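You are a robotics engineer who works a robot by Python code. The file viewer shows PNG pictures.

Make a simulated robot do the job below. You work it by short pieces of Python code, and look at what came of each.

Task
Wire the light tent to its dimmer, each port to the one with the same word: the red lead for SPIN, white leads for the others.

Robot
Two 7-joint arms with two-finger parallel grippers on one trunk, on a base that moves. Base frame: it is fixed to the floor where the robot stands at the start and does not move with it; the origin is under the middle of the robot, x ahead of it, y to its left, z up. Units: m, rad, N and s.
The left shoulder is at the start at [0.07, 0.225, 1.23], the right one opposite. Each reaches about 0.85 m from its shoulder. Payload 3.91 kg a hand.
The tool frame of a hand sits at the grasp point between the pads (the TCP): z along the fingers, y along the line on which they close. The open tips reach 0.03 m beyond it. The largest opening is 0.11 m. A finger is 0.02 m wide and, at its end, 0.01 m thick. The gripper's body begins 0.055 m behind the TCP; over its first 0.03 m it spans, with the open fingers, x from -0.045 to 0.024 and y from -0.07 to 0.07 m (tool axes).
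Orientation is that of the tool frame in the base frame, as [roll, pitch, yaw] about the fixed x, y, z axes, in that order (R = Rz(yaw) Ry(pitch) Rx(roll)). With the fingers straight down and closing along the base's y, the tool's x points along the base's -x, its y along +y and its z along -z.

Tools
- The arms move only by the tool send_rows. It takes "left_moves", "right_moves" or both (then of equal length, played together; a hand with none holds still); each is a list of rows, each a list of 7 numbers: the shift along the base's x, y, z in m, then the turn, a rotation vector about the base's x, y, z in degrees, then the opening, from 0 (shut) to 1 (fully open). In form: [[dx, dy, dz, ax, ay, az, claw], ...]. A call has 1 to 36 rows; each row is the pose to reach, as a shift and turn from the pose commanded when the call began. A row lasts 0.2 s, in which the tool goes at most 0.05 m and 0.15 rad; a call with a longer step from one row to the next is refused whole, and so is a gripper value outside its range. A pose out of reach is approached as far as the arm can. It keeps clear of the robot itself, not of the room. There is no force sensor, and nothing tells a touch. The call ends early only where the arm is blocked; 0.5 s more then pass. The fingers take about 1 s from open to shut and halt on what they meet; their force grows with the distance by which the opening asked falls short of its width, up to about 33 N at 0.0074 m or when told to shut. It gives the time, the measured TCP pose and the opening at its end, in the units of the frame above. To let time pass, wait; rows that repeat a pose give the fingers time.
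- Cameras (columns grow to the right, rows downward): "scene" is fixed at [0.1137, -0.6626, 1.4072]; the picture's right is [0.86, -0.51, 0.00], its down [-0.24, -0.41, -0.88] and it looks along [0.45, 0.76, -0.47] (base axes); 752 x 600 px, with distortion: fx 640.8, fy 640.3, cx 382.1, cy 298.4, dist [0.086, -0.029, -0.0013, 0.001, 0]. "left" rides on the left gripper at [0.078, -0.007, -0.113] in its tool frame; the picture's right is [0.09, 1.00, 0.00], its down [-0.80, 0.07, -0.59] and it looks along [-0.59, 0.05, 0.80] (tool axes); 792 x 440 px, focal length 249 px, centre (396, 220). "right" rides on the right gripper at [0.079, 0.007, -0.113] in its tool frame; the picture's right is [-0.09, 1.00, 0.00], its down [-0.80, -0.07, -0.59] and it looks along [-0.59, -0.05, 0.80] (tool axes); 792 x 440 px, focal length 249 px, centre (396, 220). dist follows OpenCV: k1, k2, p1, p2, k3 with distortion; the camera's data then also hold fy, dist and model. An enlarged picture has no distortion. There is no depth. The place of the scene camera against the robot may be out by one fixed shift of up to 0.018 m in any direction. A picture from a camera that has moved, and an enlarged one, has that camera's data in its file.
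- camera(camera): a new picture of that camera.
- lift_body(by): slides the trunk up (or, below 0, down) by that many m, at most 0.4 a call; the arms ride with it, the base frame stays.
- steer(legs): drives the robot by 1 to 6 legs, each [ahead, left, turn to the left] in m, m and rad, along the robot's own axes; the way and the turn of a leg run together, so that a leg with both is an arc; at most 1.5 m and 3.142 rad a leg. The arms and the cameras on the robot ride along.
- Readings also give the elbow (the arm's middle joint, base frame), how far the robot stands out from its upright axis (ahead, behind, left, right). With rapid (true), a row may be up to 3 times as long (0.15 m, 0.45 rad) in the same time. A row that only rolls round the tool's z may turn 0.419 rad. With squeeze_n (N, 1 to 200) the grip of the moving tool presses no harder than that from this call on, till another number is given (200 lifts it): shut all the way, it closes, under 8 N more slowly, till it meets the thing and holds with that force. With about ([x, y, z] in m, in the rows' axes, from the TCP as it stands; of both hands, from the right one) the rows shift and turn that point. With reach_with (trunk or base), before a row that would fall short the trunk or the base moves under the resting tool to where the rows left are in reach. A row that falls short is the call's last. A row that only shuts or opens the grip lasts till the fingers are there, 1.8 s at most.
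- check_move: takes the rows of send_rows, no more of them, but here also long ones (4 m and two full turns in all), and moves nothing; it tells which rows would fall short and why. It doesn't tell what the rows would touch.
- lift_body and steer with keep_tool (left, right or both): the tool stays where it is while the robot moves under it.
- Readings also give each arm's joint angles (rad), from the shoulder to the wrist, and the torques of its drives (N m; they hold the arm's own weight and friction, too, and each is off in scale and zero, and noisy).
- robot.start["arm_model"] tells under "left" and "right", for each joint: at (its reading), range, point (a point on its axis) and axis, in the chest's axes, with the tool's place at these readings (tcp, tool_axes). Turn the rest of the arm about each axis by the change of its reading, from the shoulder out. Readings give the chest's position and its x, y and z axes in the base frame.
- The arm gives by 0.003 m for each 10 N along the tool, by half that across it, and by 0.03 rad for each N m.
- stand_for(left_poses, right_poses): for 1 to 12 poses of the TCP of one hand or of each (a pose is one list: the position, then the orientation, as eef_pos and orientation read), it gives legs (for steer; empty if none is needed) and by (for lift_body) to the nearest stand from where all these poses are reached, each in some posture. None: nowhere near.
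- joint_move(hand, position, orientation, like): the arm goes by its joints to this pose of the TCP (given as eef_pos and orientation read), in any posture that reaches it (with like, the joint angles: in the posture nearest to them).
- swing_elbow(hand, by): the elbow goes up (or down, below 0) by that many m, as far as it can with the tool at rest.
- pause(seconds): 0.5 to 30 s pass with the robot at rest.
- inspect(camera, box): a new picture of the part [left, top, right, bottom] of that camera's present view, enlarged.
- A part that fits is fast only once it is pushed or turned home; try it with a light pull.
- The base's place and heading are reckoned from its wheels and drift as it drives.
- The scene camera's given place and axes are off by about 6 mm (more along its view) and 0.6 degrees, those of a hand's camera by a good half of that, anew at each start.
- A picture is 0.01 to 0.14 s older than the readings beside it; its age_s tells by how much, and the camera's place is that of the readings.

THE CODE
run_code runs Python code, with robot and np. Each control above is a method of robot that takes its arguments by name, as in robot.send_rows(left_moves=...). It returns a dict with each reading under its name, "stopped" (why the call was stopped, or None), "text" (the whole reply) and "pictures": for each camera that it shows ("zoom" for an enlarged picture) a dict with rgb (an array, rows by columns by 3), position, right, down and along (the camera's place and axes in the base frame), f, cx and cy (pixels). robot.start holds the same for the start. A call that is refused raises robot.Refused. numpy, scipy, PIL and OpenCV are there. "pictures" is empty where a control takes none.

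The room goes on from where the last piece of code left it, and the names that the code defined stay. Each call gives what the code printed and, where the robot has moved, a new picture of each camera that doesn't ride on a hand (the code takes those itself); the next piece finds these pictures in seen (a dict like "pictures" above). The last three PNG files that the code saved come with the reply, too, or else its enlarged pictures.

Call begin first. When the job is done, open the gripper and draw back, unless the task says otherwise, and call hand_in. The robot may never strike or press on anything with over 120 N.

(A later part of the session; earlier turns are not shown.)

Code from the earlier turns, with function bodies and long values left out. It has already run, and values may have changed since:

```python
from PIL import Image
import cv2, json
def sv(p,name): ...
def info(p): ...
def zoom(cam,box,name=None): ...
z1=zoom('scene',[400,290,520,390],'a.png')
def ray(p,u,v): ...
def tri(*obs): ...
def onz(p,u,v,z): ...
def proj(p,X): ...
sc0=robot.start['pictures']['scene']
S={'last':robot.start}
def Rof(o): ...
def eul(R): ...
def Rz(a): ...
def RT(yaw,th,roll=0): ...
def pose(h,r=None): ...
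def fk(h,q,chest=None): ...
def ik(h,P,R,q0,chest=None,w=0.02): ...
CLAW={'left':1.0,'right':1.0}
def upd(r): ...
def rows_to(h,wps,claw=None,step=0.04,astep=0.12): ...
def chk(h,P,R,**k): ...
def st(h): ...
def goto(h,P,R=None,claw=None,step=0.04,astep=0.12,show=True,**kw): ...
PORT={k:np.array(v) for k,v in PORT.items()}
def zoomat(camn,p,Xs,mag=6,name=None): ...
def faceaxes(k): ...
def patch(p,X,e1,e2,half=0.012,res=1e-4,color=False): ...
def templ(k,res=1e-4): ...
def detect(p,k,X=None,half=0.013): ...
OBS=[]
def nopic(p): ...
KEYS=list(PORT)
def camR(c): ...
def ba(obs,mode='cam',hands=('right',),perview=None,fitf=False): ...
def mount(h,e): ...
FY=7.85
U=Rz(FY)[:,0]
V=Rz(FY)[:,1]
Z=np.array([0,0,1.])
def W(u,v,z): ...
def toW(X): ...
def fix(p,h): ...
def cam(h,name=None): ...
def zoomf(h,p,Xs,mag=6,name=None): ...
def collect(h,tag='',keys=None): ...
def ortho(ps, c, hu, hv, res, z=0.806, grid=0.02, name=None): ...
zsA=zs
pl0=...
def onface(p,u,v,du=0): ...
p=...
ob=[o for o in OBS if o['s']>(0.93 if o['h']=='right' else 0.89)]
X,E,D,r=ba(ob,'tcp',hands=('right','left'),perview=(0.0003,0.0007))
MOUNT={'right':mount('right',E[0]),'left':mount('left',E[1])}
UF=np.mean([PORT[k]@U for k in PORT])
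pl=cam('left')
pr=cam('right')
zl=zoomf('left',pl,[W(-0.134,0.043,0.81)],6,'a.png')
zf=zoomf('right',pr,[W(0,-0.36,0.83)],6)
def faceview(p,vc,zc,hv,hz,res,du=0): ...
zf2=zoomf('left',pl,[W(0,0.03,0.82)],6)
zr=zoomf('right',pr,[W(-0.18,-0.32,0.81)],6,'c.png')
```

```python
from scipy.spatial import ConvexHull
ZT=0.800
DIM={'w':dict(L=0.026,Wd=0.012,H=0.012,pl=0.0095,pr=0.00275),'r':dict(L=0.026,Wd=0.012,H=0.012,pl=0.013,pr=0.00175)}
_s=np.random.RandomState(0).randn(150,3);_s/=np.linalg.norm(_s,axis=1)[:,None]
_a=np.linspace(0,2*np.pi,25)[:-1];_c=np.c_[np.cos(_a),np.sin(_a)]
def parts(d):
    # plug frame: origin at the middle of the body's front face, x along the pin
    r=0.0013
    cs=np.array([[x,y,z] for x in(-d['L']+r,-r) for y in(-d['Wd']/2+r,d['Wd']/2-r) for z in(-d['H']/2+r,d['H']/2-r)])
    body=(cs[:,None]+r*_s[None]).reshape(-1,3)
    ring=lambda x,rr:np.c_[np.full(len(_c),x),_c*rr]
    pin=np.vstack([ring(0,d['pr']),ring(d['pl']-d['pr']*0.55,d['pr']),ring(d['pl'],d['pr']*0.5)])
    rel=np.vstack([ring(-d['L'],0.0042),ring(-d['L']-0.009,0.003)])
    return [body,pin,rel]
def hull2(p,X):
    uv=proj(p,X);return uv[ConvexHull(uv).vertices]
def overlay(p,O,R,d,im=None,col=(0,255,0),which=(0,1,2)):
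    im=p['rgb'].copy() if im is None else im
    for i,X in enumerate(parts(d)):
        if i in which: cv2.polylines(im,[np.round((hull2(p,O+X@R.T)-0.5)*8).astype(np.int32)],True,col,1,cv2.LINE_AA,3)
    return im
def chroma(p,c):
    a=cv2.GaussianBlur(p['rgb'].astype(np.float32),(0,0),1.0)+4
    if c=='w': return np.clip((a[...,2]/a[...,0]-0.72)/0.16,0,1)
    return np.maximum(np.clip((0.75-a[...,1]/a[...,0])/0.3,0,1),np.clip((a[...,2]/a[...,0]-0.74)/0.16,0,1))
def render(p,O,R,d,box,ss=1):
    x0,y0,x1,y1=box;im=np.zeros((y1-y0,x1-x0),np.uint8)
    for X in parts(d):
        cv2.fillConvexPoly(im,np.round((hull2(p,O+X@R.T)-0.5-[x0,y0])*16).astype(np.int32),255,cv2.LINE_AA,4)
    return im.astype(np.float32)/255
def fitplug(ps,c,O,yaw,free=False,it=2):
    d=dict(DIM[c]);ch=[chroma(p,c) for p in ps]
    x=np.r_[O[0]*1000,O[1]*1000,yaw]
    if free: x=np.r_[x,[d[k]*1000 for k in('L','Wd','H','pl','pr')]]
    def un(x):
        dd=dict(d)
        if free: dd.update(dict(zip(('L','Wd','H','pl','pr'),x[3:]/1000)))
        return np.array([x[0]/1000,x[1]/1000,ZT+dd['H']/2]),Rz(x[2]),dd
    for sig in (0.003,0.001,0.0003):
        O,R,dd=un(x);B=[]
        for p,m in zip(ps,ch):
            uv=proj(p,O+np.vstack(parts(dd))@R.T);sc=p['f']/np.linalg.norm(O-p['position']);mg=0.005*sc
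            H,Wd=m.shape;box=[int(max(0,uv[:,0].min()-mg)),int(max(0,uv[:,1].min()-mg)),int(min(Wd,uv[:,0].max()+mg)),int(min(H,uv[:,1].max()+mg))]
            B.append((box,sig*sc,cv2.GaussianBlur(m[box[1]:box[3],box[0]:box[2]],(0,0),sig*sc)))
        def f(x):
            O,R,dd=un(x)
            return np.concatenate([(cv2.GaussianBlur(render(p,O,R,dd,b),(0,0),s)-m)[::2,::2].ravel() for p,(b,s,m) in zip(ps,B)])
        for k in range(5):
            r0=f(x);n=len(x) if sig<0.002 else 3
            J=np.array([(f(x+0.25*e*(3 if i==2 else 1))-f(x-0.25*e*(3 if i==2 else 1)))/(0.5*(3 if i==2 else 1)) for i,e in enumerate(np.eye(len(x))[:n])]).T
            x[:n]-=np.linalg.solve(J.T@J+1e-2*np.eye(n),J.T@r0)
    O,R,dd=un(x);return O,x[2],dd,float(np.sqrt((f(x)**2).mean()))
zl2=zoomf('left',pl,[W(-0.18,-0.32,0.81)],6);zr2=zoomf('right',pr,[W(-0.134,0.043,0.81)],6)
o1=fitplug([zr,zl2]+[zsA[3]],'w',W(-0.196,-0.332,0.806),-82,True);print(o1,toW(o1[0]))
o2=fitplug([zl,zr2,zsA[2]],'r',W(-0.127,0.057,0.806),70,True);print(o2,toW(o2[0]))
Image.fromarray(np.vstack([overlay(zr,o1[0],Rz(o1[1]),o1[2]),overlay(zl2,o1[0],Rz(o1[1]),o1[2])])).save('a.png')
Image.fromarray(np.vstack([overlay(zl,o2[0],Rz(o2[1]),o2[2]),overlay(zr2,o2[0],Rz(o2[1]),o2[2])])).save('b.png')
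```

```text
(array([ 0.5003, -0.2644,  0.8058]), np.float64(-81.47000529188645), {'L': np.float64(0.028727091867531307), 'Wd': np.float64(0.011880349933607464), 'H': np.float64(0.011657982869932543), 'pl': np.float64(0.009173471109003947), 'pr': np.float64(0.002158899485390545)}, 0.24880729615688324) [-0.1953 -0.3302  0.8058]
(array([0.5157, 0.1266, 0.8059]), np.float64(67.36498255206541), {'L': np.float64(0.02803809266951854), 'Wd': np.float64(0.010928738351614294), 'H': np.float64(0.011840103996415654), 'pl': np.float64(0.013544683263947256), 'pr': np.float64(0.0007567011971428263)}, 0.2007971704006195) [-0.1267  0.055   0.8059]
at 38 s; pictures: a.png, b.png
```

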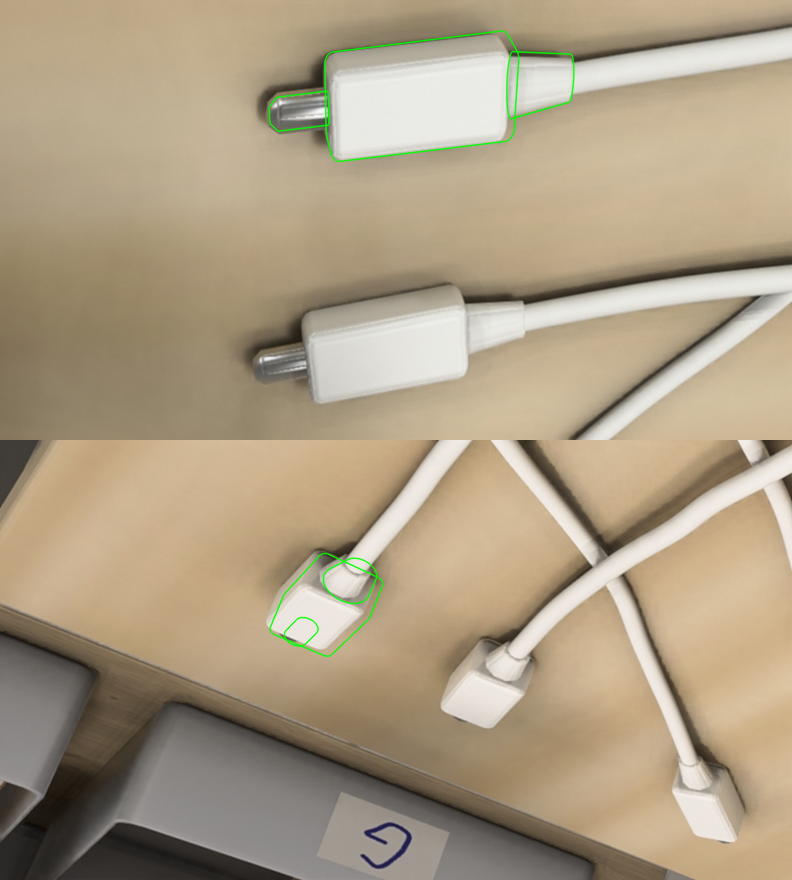

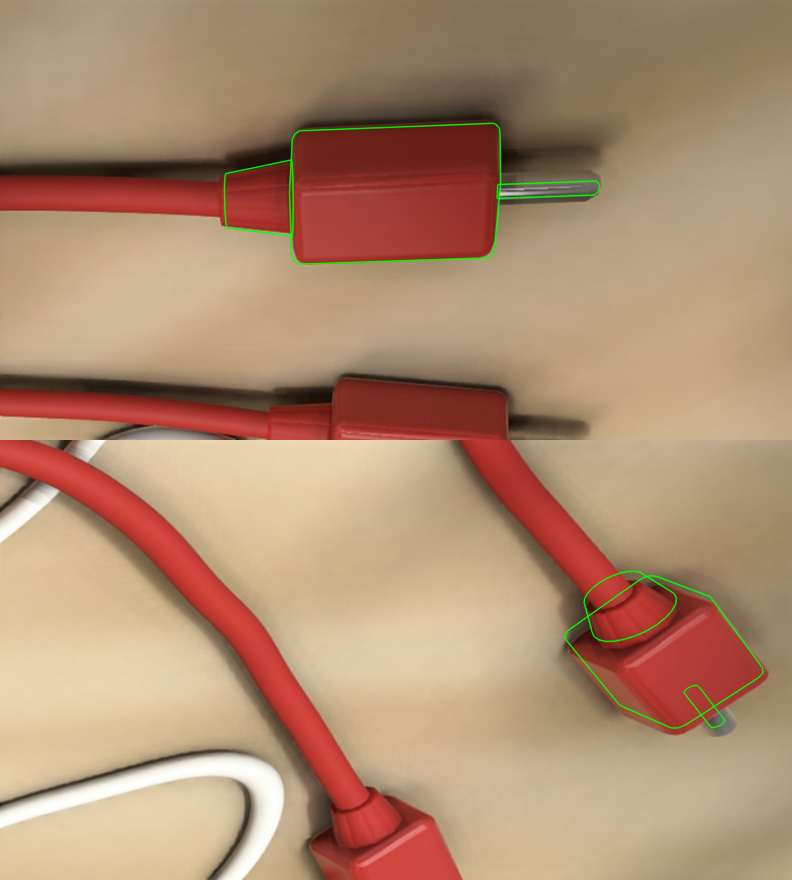

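```python
DIM={'w':dict(L=0.028,Wd=0.012,H=0.012,pl=0.0095,pr=0.00275),'r':dict(L=0.028,Wd=0.012,H=0.012,pl=0.014,pr=0.00175)}
goto('left',W(-0.14,0.06,0.93),RT(-65,32))
goto('right',W(-0.12,-0.19,0.88),RT(FY,25),claw=0.27)
upd(robot.pause(seconds=1.0));st('right')
pl=cam('left','l.png');pr=cam('right')
P,R=pose('right');tip=P+0.03*R[:,2]
zl=zoomf('left',pl,[P+0.01*R[:,2]],4)
def drawfingers(p,h,im=None,col=(0,255,0)):
    im=p['rgb'].copy() if im is None else im
    P,R=pose(h);w=S['last'][h+'_gripper_width']/2
    for s in(-1,1):
        for y in (w,w+0.01):
            q=np.array([[-.01,s*y,-0.01],[-.01,s*y,.03],[.01,s*y,.03],[.01,s*y,-0.01]])
            cv2.polylines(im,[np.round((proj(p,P+q@R.T)-0.5)*8).astype(np.int32)],False,col,1,cv2.LINE_AA,3)
    return im
zr=zoomf('right',pr,[tip],4)
Image.fromarray(np.vstack([drawfingers(zl,'right'),drawfingers(zr,'right')])).save('a.png')
Image.fromarray(np.hstack([faceview(fix(zoomat('right',pr,[W(0,-0.05,0.85)],3),'right'),-0.06,0.85,0.04,0.06,2e-4),faceview(fix(zoomat('right',pr,[W(0,-0.32,0.85)],3),'right'),-0.34,0.85,0.05,0.06,2e-4)])).save('b.png')
```

```text
left P [0.5019 0.1307 0.9313] eul [-179.91   32.6   114.99] w 0.1102 q [ 1.54  0.99 -1.79  1.9  -0.79  0.05  1.32] elb [0.2521, 0.4691, 1.223] chest [0.0066, -0.0003, 1.2312] t 39.6
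right P [ 0.5553 -0.1154  0.8791] eul [-179.74   24.98 -172.35] w 0.03 q [ 1.69  0.54 -2.08  1.71 -0.88 -0.34  2.55] elb [0.3385, -0.3634, 1.2508] chest [0.0052, 0.0013, 1.2306] t 41.8
right P [ 0.5552 -0.1156  0.8791] eul [-179.74   24.98 -172.35] w 0.03 q [ 1.69  0.55 -2.08  1.71 -0.88 -0.34  2.55] elb [0.3385, -0.3634, 1.2508] chest [0.0051, 0.0012, 1.2306] t 42.8
at 43 s; pictures: scene, l.png, a.png, b.png
```

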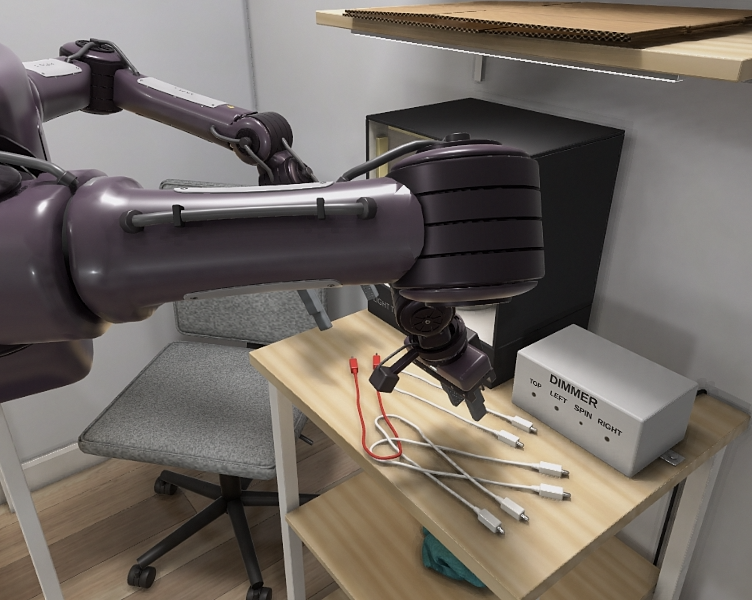

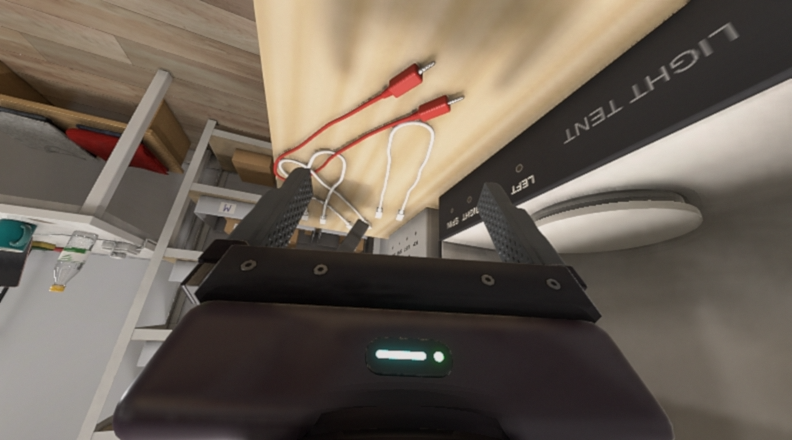

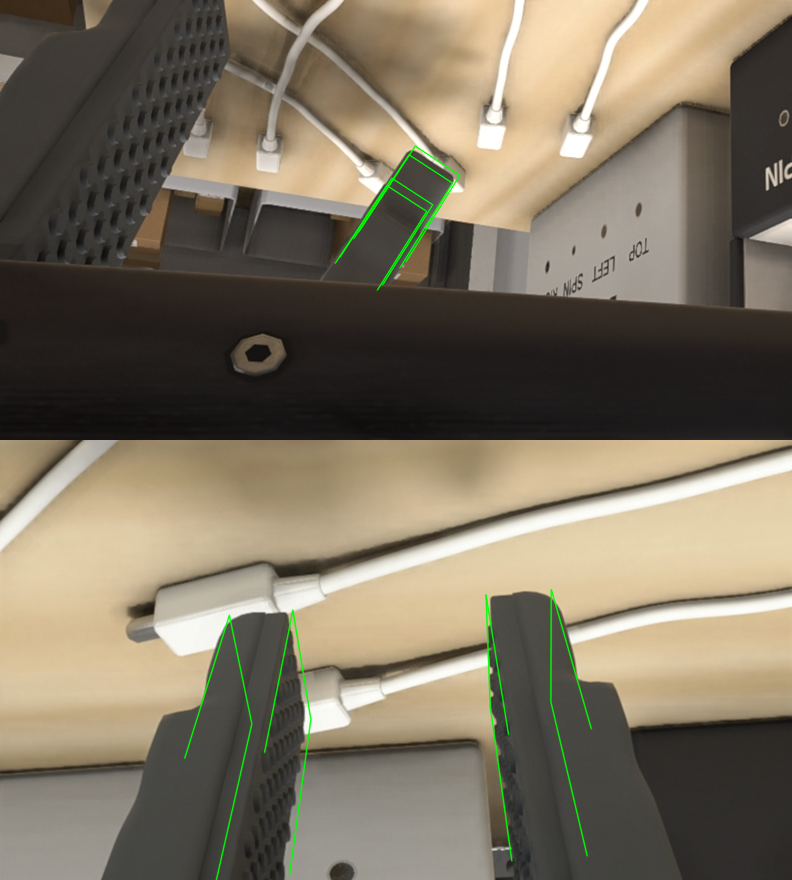

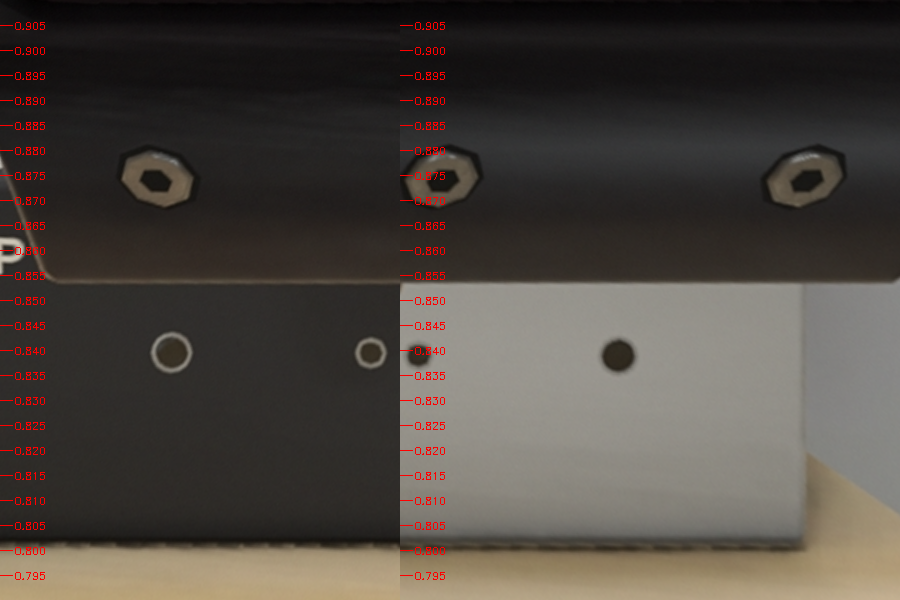

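```python
print(toW(onface(z1,572,345)),toW(onface(z1,351,341)))
def tippose(X,yaw,th,roll=0):
    R=RT(yaw,th,roll);return np.array(X)-0.03*R[:,2],R
goto('right',W(-0.17,-0.36,0.95),RT(FY,25))
r=upd(robot.swing_elbow(hand='right',by=-0.12));st('right')
P,R=tippose(W(-0.085,-0.025,0.86),FY-60,7)
goto('left',P,R,claw=0.25)
upd(robot.pause(seconds=0.7));st('left')
pl=cam('left','l.png');zl=zoomf('left',pl,[W(-0.08,-0.025,0.802)],2.5)
ortho([pl,zl],(-0.08,-0.06),0.08,0.12,0.00025,z=0.802,grid=0.01*2,name='o.png')
```

```text
[ 0.     -0.1355  0.8905] [ 0.     -0.0591  0.8536]
right P [ 0.5279 -0.2908  0.9523] eul [-179.97   24.98 -171.72] w 0.03 q [ 1.9   1.14 -2.1   1.93 -0.95 -0.21  2.16] elb [0.208, -0.4894, 1.269] chest [0.0048, -0.0012, 1.2315] t 44.9
right P [ 0.5282 -0.2904  0.9523] eul [-179.97   24.98 -171.72] w 0.03 q [ 0.95  1.12 -0.93  1.88 -1.3  -0.43  1.98] elb [0.1952, -0.4882, 1.1561] chest [0.0048, -0.0012, 1.2312] t 46.9
left P [0.5675 0.054  0.8893] eul [-179.85    6.59  127.88] w 0.0273 q [ 1.6   0.28 -1.87  1.26 -1.18  0.1   1.67] elb [0.366, 0.2894, 1.2287] chest [0.0057, -0.0015, 1.2262] t 49.1
left P [0.5677 0.0538 0.8895] eul [-179.85    6.59  127.88] w 0.0273 q [ 1.6   0.28 -1.87  1.26 -1.18  0.1   1.67] elb [0.366, 0.2894, 1.2287] chest [0.0057, -0.0016, 1.2262] t 49.8
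at 50 s; pictures: scene, l.png, o.png
```

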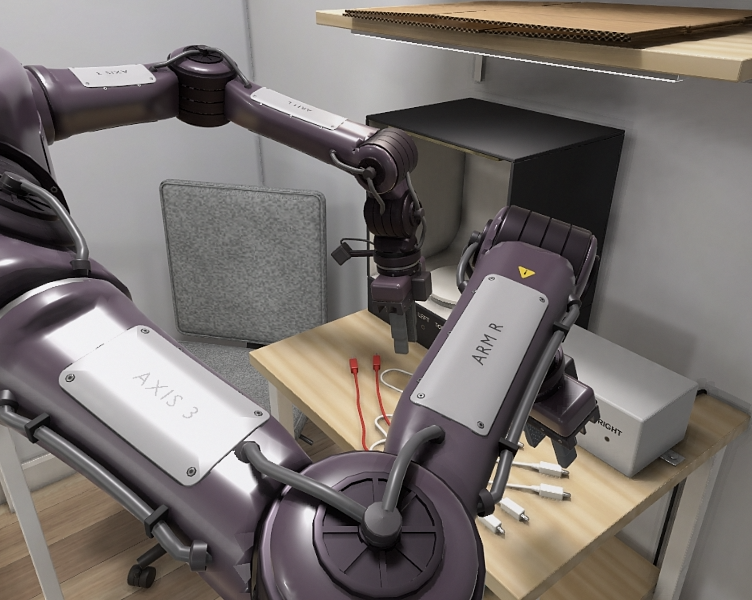

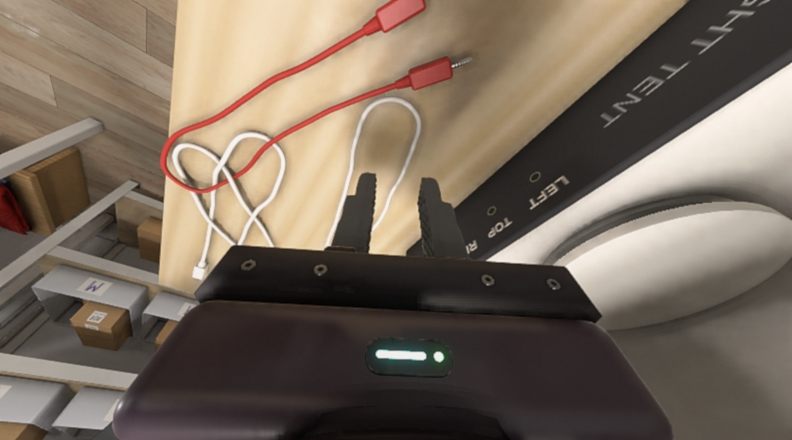

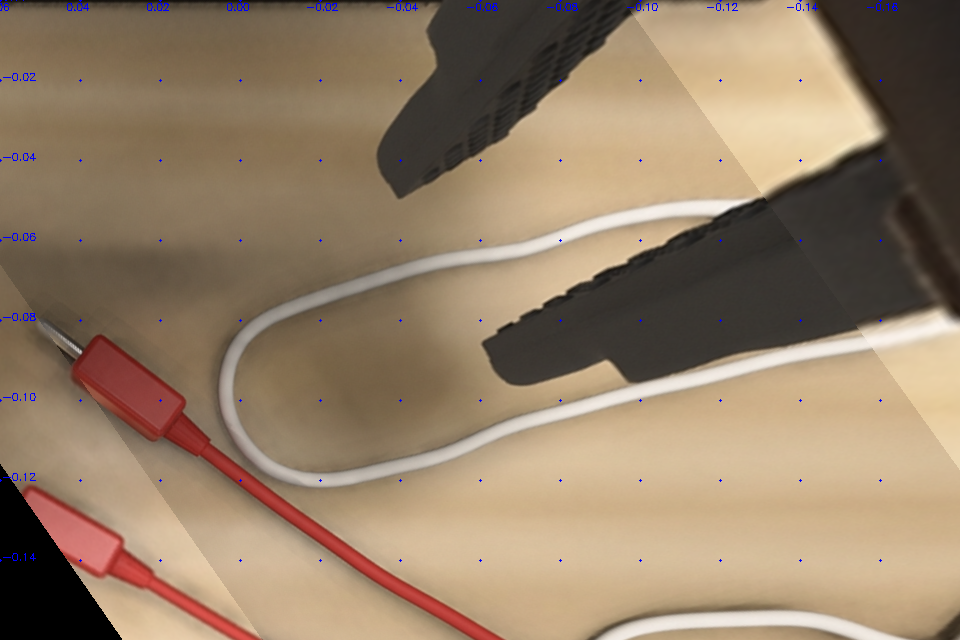

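```python
def grip(h,claw,**kw):
    r=upd(robot.send_rows(**{h+'_moves':[[0,0,0,0,0,0,claw]]},**kw));CLAW[h]=claw
    return r
def rel(h,d,rv=(0,0,0),n=1,**kw):
    d=np.array(d,float);rv=np.array(rv,float)
    rows=[[float(x) for x in np.r_[d*i/n,rv*i/n,CLAW[h]]] for i in range(1,n+1)]
    return upd(robot.send_rows(**{h+'_moves':rows},**kw))
def tipz(h):
    P,R=pose(h);w=S['last'][h+'_gripper_width']/2+0.01
    return min((P+R@np.array([x,y,0.03]))[2] for x in(-.01,.01) for y in(-w,w))
P,R=tippose(W(-0.0755,-0.017,0.815),FY-60,6)
goto('left',P,R,claw=0.22,step=0.02)
P,R=tippose(W(-0.0755,-0.017,0.8025),FY-60,6)
goto('left',P,R,step=0.005);print(tipz('left'))
pl=cam('left');z1_=zoomf('left',pl,[W(-0.0755,-0.017,0.803)],4)
grip('left',0.0);upd(robot.pause(seconds=0.5));st('left')
pl=cam('left');z2_=zoomf('left',pl,[W(-0.0755,-0.017,0.803)],4)
Image.fromarray(np.vstack([z1_['rgb'],z2_['rgb']])).save('a.png')
```

```text
left P [0.5741 0.065  0.8456] eul [179.74   6.13 127.71] w 0.0248 q [ 1.52  0.26 -1.91  1.18 -1.11  0.08  1.61] elb [0.3639, 0.2829, 1.2014] chest [0.0058, -0.0016, 1.2262] t 51.3
left P [0.573  0.065  0.8322] eul [-179.68    5.84  127.88] w 0.0248 q [ 1.49  0.24 -1.92  1.13 -1.1   0.08  1.59] elb [0.3671, 0.2806, 1.1961] chest [0.0057, -0.0016, 1.2262] t 52.5
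0.8012135355572394
left P [0.5728 0.0653 0.8321] eul [-179.79    6.19  127.77] w 0.0031 q [ 1.49  0.25 -1.91  1.15 -1.1   0.08  1.59] elb [0.3644, 0.2806, 1.1967] chest [0.0058, -0.0016, 1.2262] t 53.8
at 54 s; pictures: scene, a.png
```

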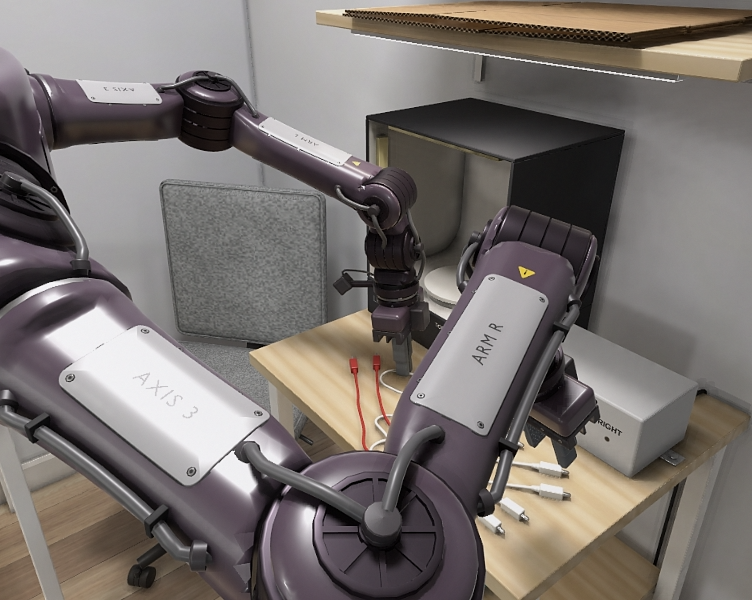

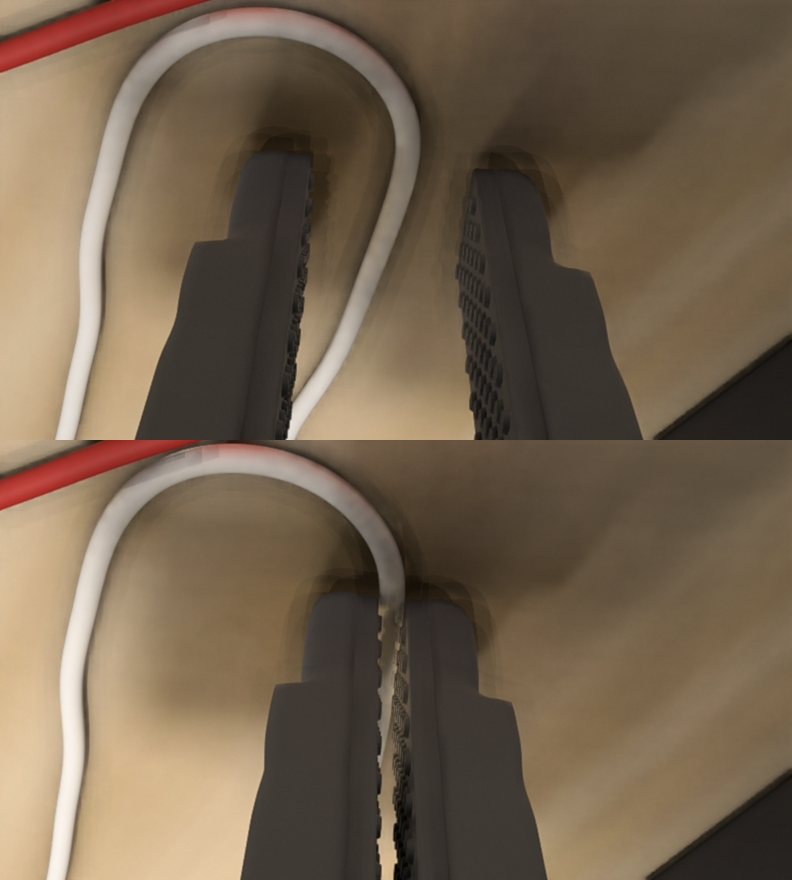

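```python
P,R=tippose(W(-0.09,-0.017,0.845),FY-60,6);goto('left',P,R,step=0.015,show=False)
P,R=tippose(W(-0.185,0.02,0.845),FY-55,10);goto('left',P,R,step=0.015)
def overview(h='right',name='o.png',c=(-0.13,-0.16),hu=0.14,hv=0.25,res=0.0004,z=0.806):
    p=cam(h,'r.png' if h=='right' else 'l.png')
    zs=[fix(zoom(h,[x,y,x+264,y+147]),h) for y in (130,0) for x in (0,264,528)]
    return ortho([p]+zs,c,hu,hv,res,z=z,name=name),p,zs
goto('right',W(-0.15,-0.22,0.97),RT(FY,5),claw=1.0)
_=overview()
```

```text
left P [0.4584 0.0876 0.8751] eul [-179.91    9.85  132.75] w 0.0031 q [ 1.55  0.61 -1.84  1.83 -1.13 -0.16  1.94] elb [0.3283, 0.3827, 1.2159] chest [0.0037, -0.0025, 1.2289] t 57.0
right P [ 0.5309 -0.148   0.9696] eul [-179.85    4.87 -172.29] w 0.1101 q [ 1.6   0.6  -1.62  1.58 -1.48 -0.04  2.41] elb [0.3302, -0.3767, 1.2451] chest [0.0056, -0.0008, 1.2382] t 58.7
at 59 s; pictures: scene, r.png, o.png
```

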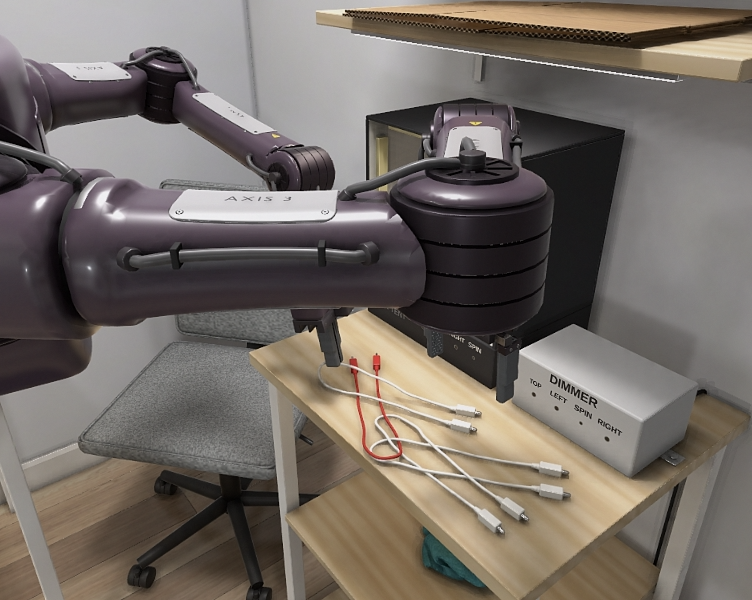

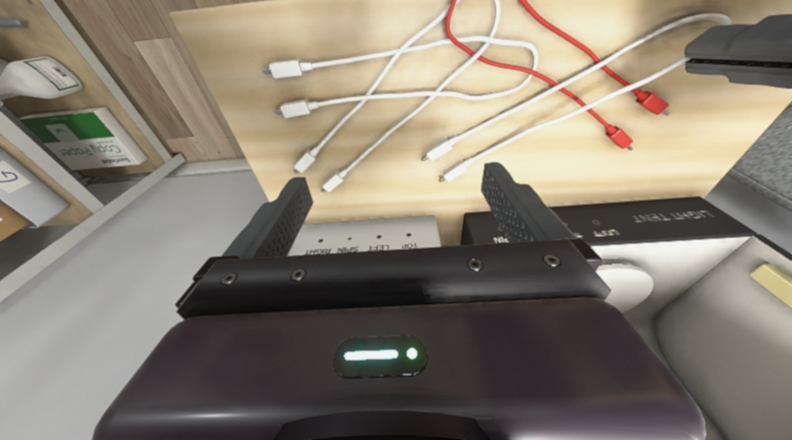

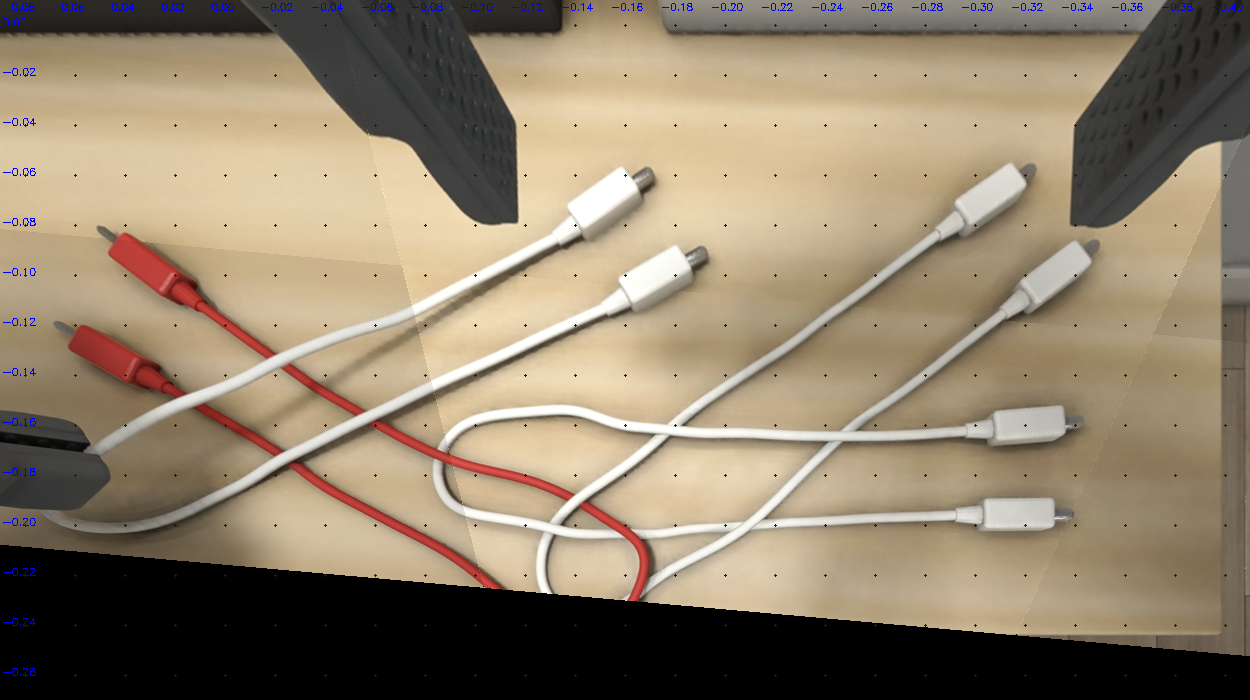

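```python
P,R=tippose(W(-0.115,-0.005,0.85),FY-62,8);goto('left',P,R,step=0.012)
_=overview()
```

```text
left P [0.5342 0.0726 0.8792] eul [-179.85    8.02  125.94] w 0.0031 q [ 1.53  0.42 -1.83  1.45 -1.15 -0.02  1.66] elb [0.3516, 0.3293, 1.222] chest [0.0061, -0.0011, 1.2382] t 60.4
at 60 s; pictures: scene, r.png, o.png
```

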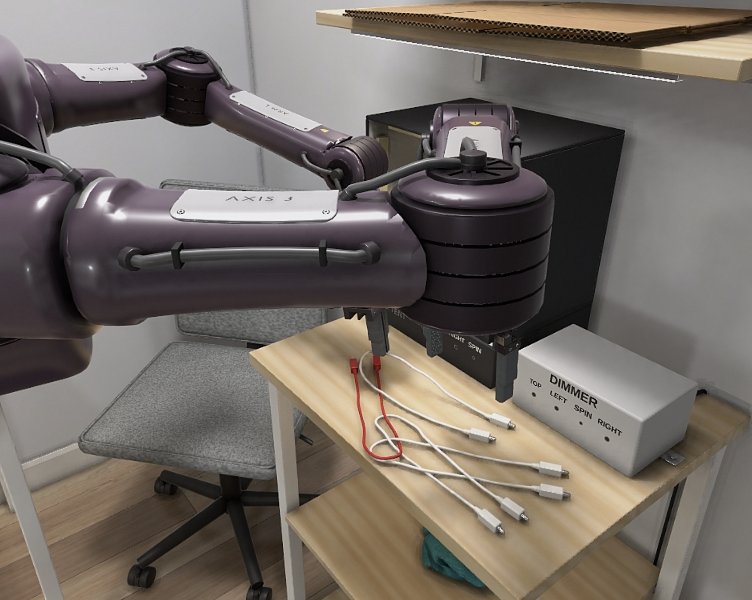

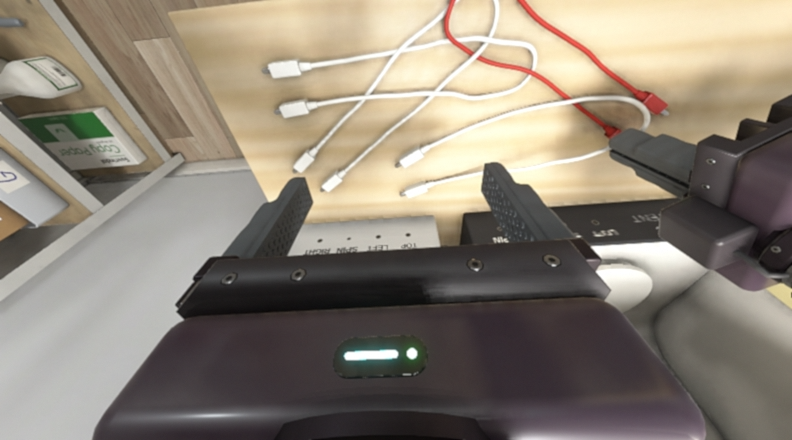

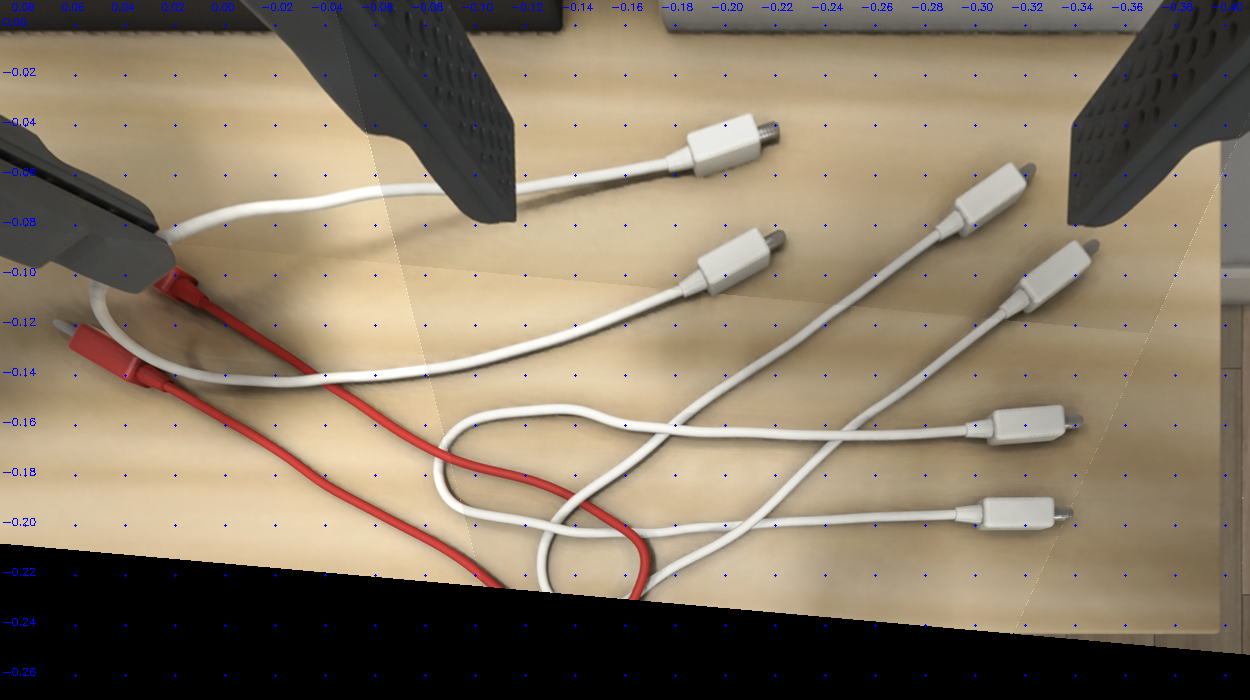

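```python
goto('right',W(-0.17,-0.30,0.93),RT(35,40))
P,R=tippose(W(-0.15,-0.04,0.92),FY-62,8);goto('left',P,R,step=0.02,show=False)
P,R=tippose(W(-0.16,-0.04,1.0),FY-55,15);goto('left',P,R,step=0.02)
pr=cam('right','r.png');pl=cam('left','l.png')
```

```text
right P [ 0.5218 -0.2317  0.9304] eul [ 179.74   39.94 -145.42] w 0.1101 q [ 1.45  1.29 -1.79  2.   -0.56 -0.18  1.52] elb [0.1731, -0.5064, 1.2223] chest [0.0046, -0.0012, 1.2343] t 62.4
left P [0.4894 0.0326 1.0293] eul [179.85  14.78 132.7 ] w 0.0031 q [ 1.83  0.49 -1.73  1.81 -1.25  0.09  2.09] elb [0.3363, 0.35, 1.3063] chest [0.0041, -0.0014, 1.2388] t 65.7
at 66 s; pictures: scene, r.png, l.png
```

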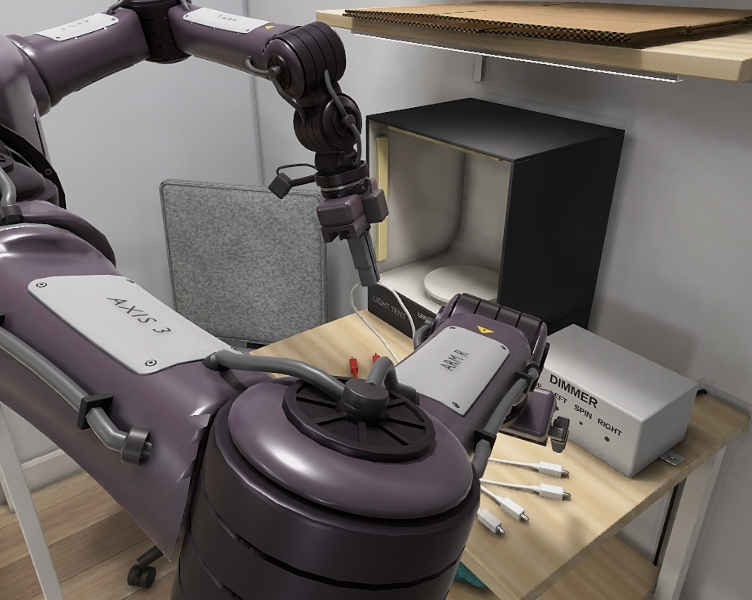

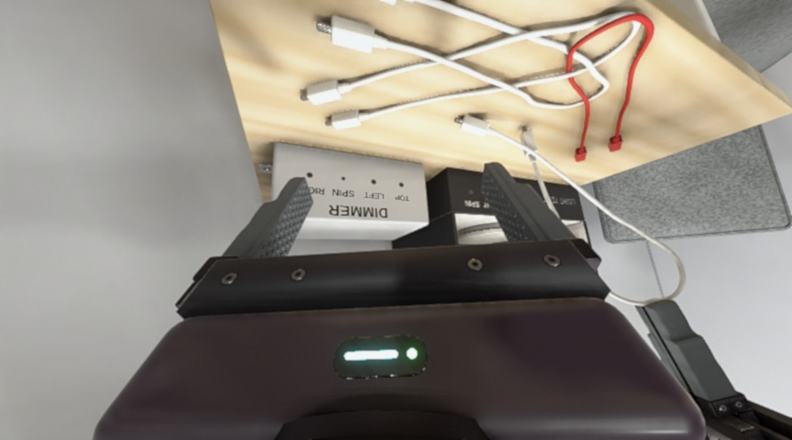

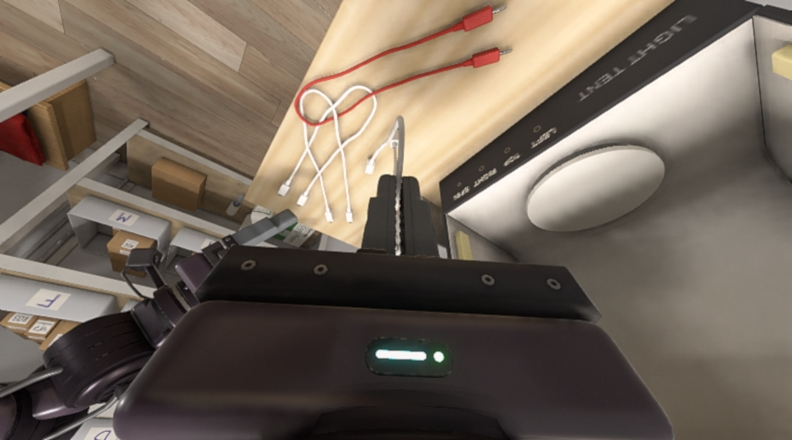

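```python
for z in (1.28,1.30,1.32): print(toW(onz(sc0,319,24,z)),toW(onz(sc0,744,81,z)),toW(onz(pl0,0,333,z)),toW(onz(pl0,160,333,z)))
P,R=tippose(W(-0.17,-0.04,1.075),FY-55,18);goto('left',P,R,step=0.02,show=False)
P,R=tippose(W(-0.17,0.13,1.075),FY-20,18);goto('left',P,R,step=0.02,astep=0.06)
goto('right',W(-0.14,-0.12,0.97),RT(60,40))
pr=cam('right','r.png');pl=cam('left','l.png')
```

```text
[0.1339 0.5051 1.28  ] [ 0.1223 -0.3359  1.28  ] [-0.0392 -0.256   1.28  ] [-0.0318 -0.1167  1.28  ]
[0.0133 0.32   1.3   ] [ 0.0036 -0.3888  1.3   ] [-0.072  -0.1951  1.3   ] [-0.0658 -0.0797  1.3   ]
[-0.1072  0.135   1.32  ] [-0.1151 -0.4416  1.32  ] [-0.1047 -0.1342  1.32  ] [-0.0998 -0.0426  1.32  ]
left P [0.4529 0.1983 1.1057] eul [179.97  18.11 167.65] w 0.0031 q [ 2.3   0.96 -1.98  2.17 -1.33  0.19  2.56] elb [0.2141, 0.46, 1.3596] chest [0.0037, -0.0011, 1.2369] t 70.3
right P [ 0.5275 -0.0475  0.9691] eul [-179.85   39.99 -119.92] w 0.1101 q [ 1.52  0.83 -1.72  1.88 -0.7  -0.07  1.5 ] elb [0.2864, -0.4322, 1.223] chest [0.0059, 0.0002, 1.2382] t 72.4
at 72 s; pictures: scene, r.png, l.png
```

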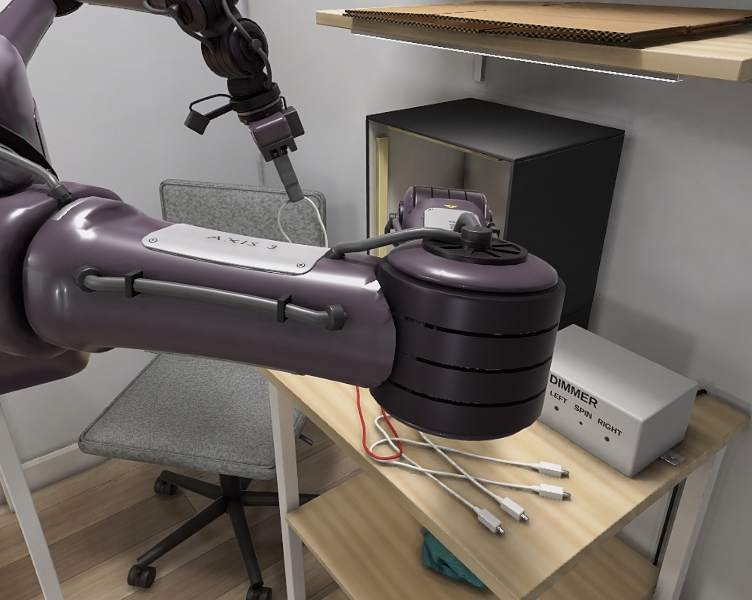

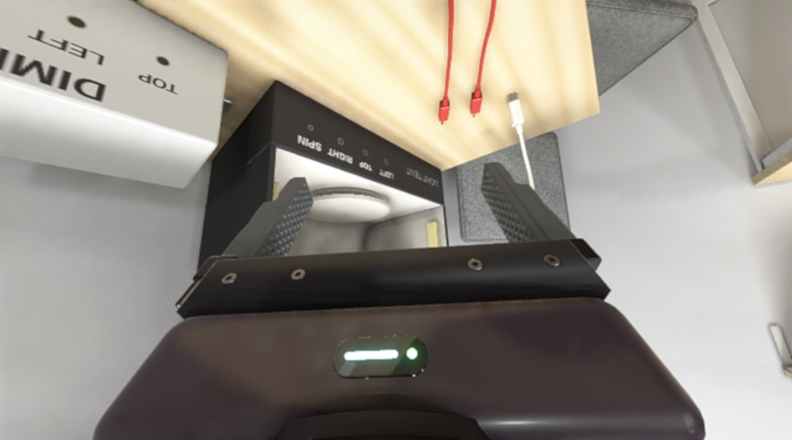

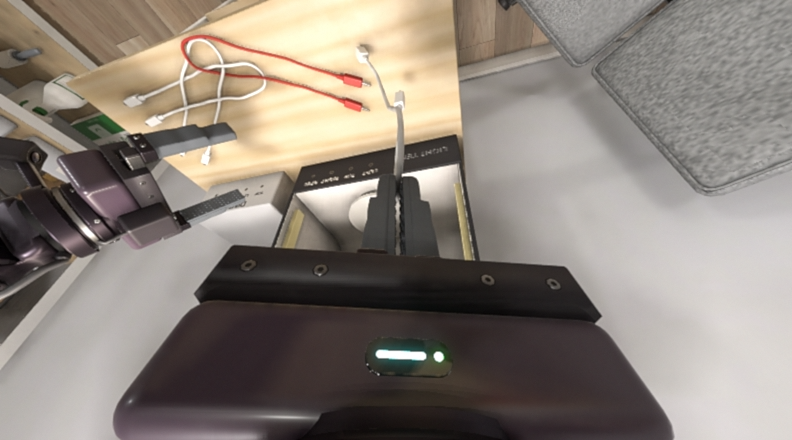

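```python
print(toW(tri((pr,513,94),(pl,361,49))[0]))
goto('right',W(-0.17,-0.2,1.0),RT(55,30),show=False)
P,R=tippose(W(-0.09,0.15,1.065),FY-20,35);goto('left',P,R,step=0.02,astep=0.06)
pr=cam('right','r.png');pl=cam('left','l.png')
```

```text
[-0.1676  0.07    0.8001]
left P [0.5219 0.2292 1.09  ] eul [-179.68   35.12  168.05] w 0.0031 q [ 2.24  1.11 -2.08  2.13 -1.06 -0.14  2.35] elb [0.19, 0.4866, 1.3226] chest [0.0049, 0.0002, 1.2386] t 75.0
at 76 s; pictures: scene, r.png, l.png
```

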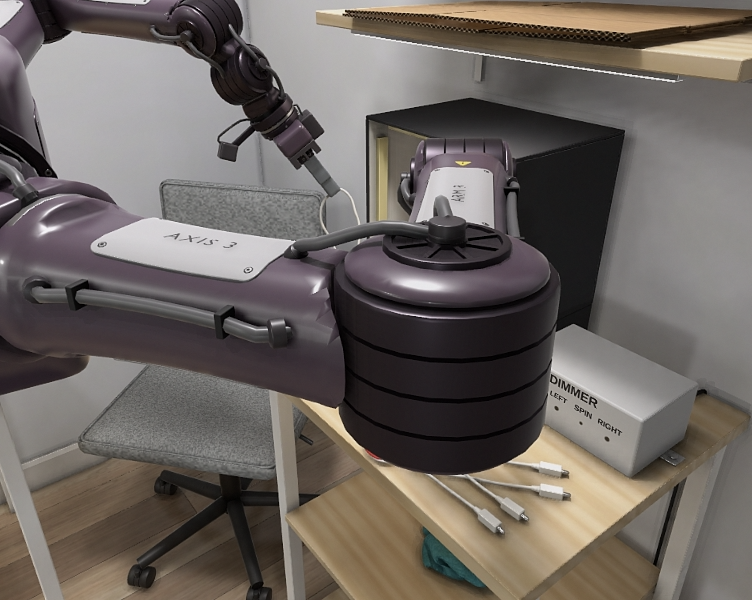

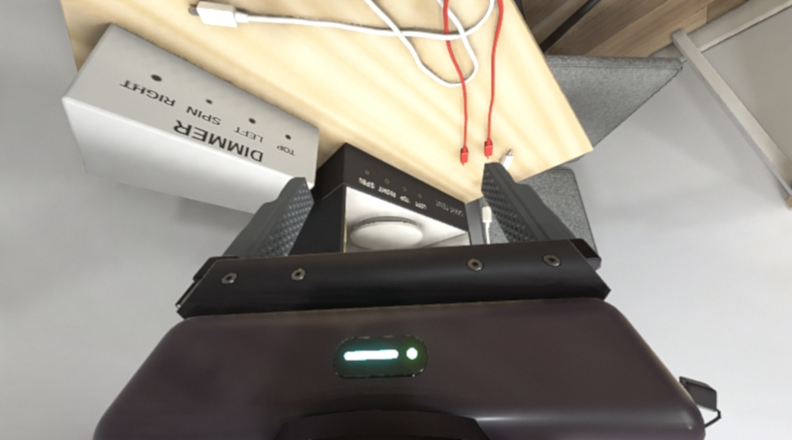

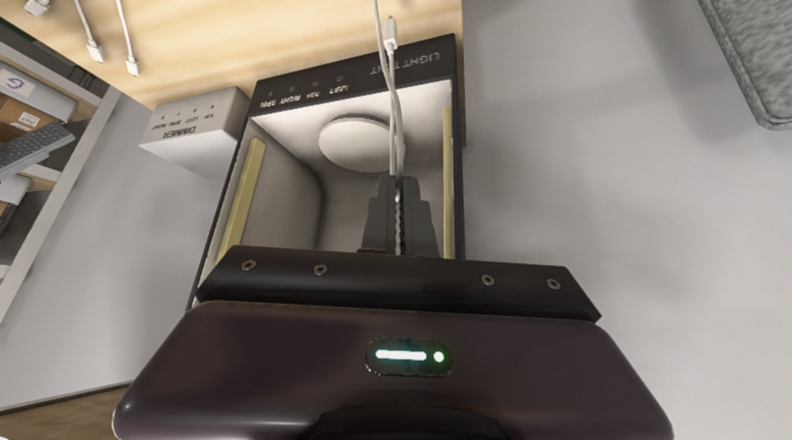

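```python
P,R=tippose(W(-0.075,0.15,1.095),FY-20,40);goto('left',P,R,step=0.02,astep=0.06)
goto('right',W(-0.17,-0.16,0.93),RT(50,42),show=True)
pr=cam('right','r.png');pl=cam('left','l.png')
z=zoomf('right',pr,[W(-0.08,0.12,0.88)],3,'a.png')
```

```text
left P [0.5351 0.2296 1.1162] eul [179.56  39.99 167.59] w 0.0031 q [ 2.26  1.13 -2.04  2.13 -1.05 -0.17  2.33] elb [0.1859, 0.4882, 1.3195] chest [0.0049, -0.0, 1.2386] t 78.4
right P [ 0.5022 -0.0908  0.9298] eul [ 179.97   41.6  -129.72] w 0.1101 q [ 1.4   1.   -1.77  2.01 -0.55 -0.24  1.5 ] elb [0.2469, -0.465, 1.2049] chest [0.0046, 0.0005, 1.2399] t 79.6
at 80 s; pictures: scene, r.png, l.png, a.png
```

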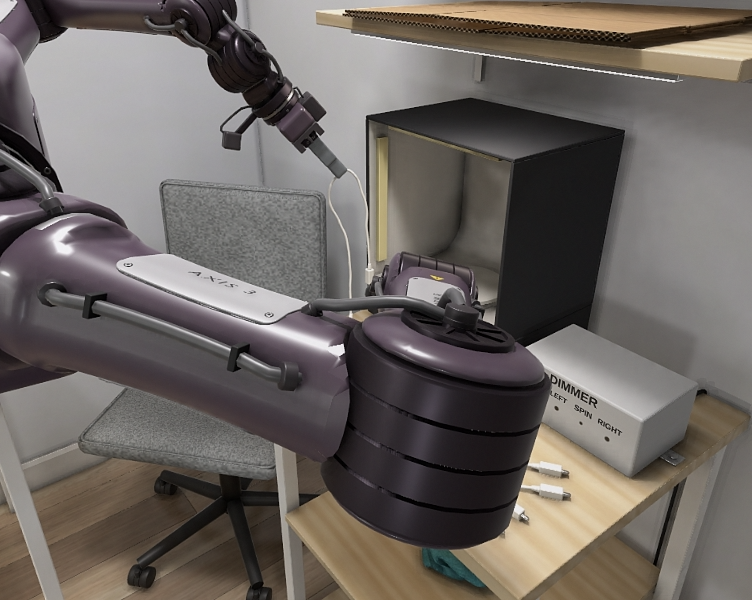

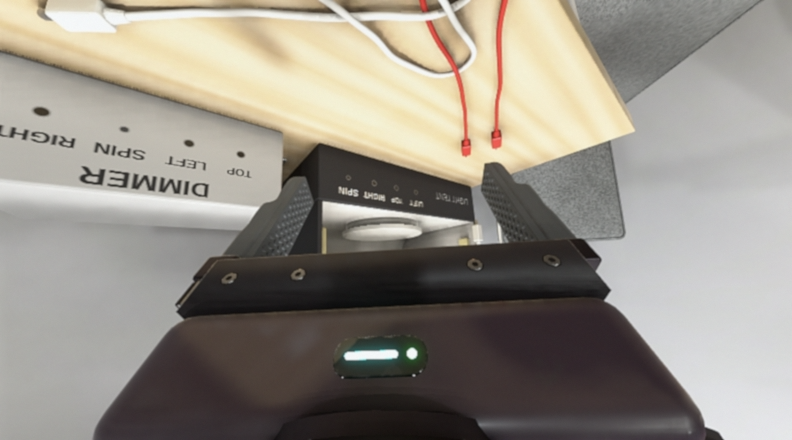

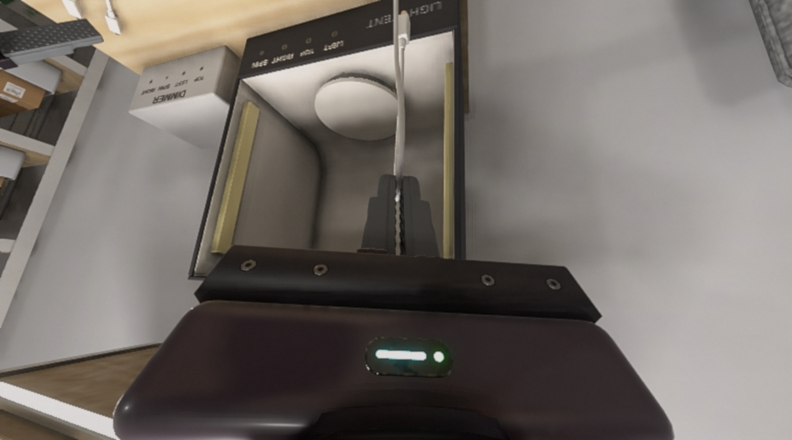

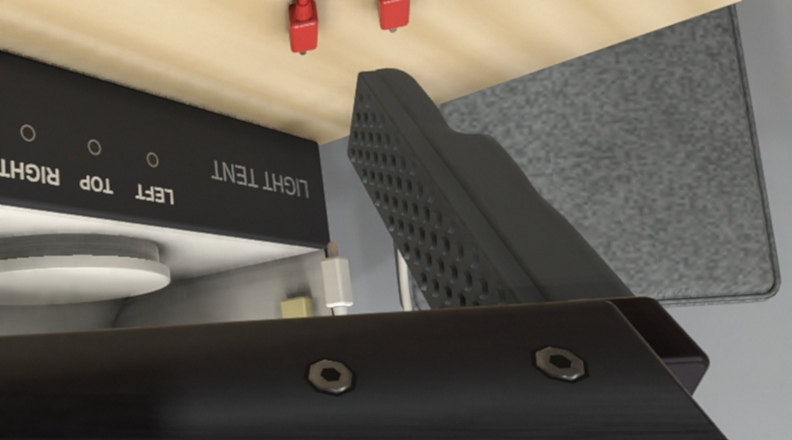

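```python
goto('right',W(-0.2,-0.16,0.97),RT(50,25),show=False)
def path(h,wps,step=0.02,astep=0.08,claw=None,show=True,**kw):
    rows=rows_to(h,wps,claw,step,astep)
    assert len(rows)<=36,len(rows)
    r=upd(robot.send_rows(**{h+'_moves':rows},**kw))
    if claw is not None: CLAW[h]=claw
    if show: st(h)
    return r
path('left',[tippose(W(-0.08,0.15,1.07),FY-20,38),tippose(W(-0.14,0.15,1.03),FY-25,32),tippose(W(-0.19,0.15,0.95),FY-30,25)])
pr=cam('right','r.png');pl=cam('left','l.png')
```

```text
left P [0.4283 0.2169 0.9772] eul [-179.62   24.75  158.14] w 0.0031 q [ 2.07  1.21 -2.19  2.32 -1.   -0.24  2.21] elb [0.1812, 0.4995, 1.2843] chest [0.004, 0.0001, 1.2362] t 84.1
at 84 s; pictures: scene, r.png, l.png
```

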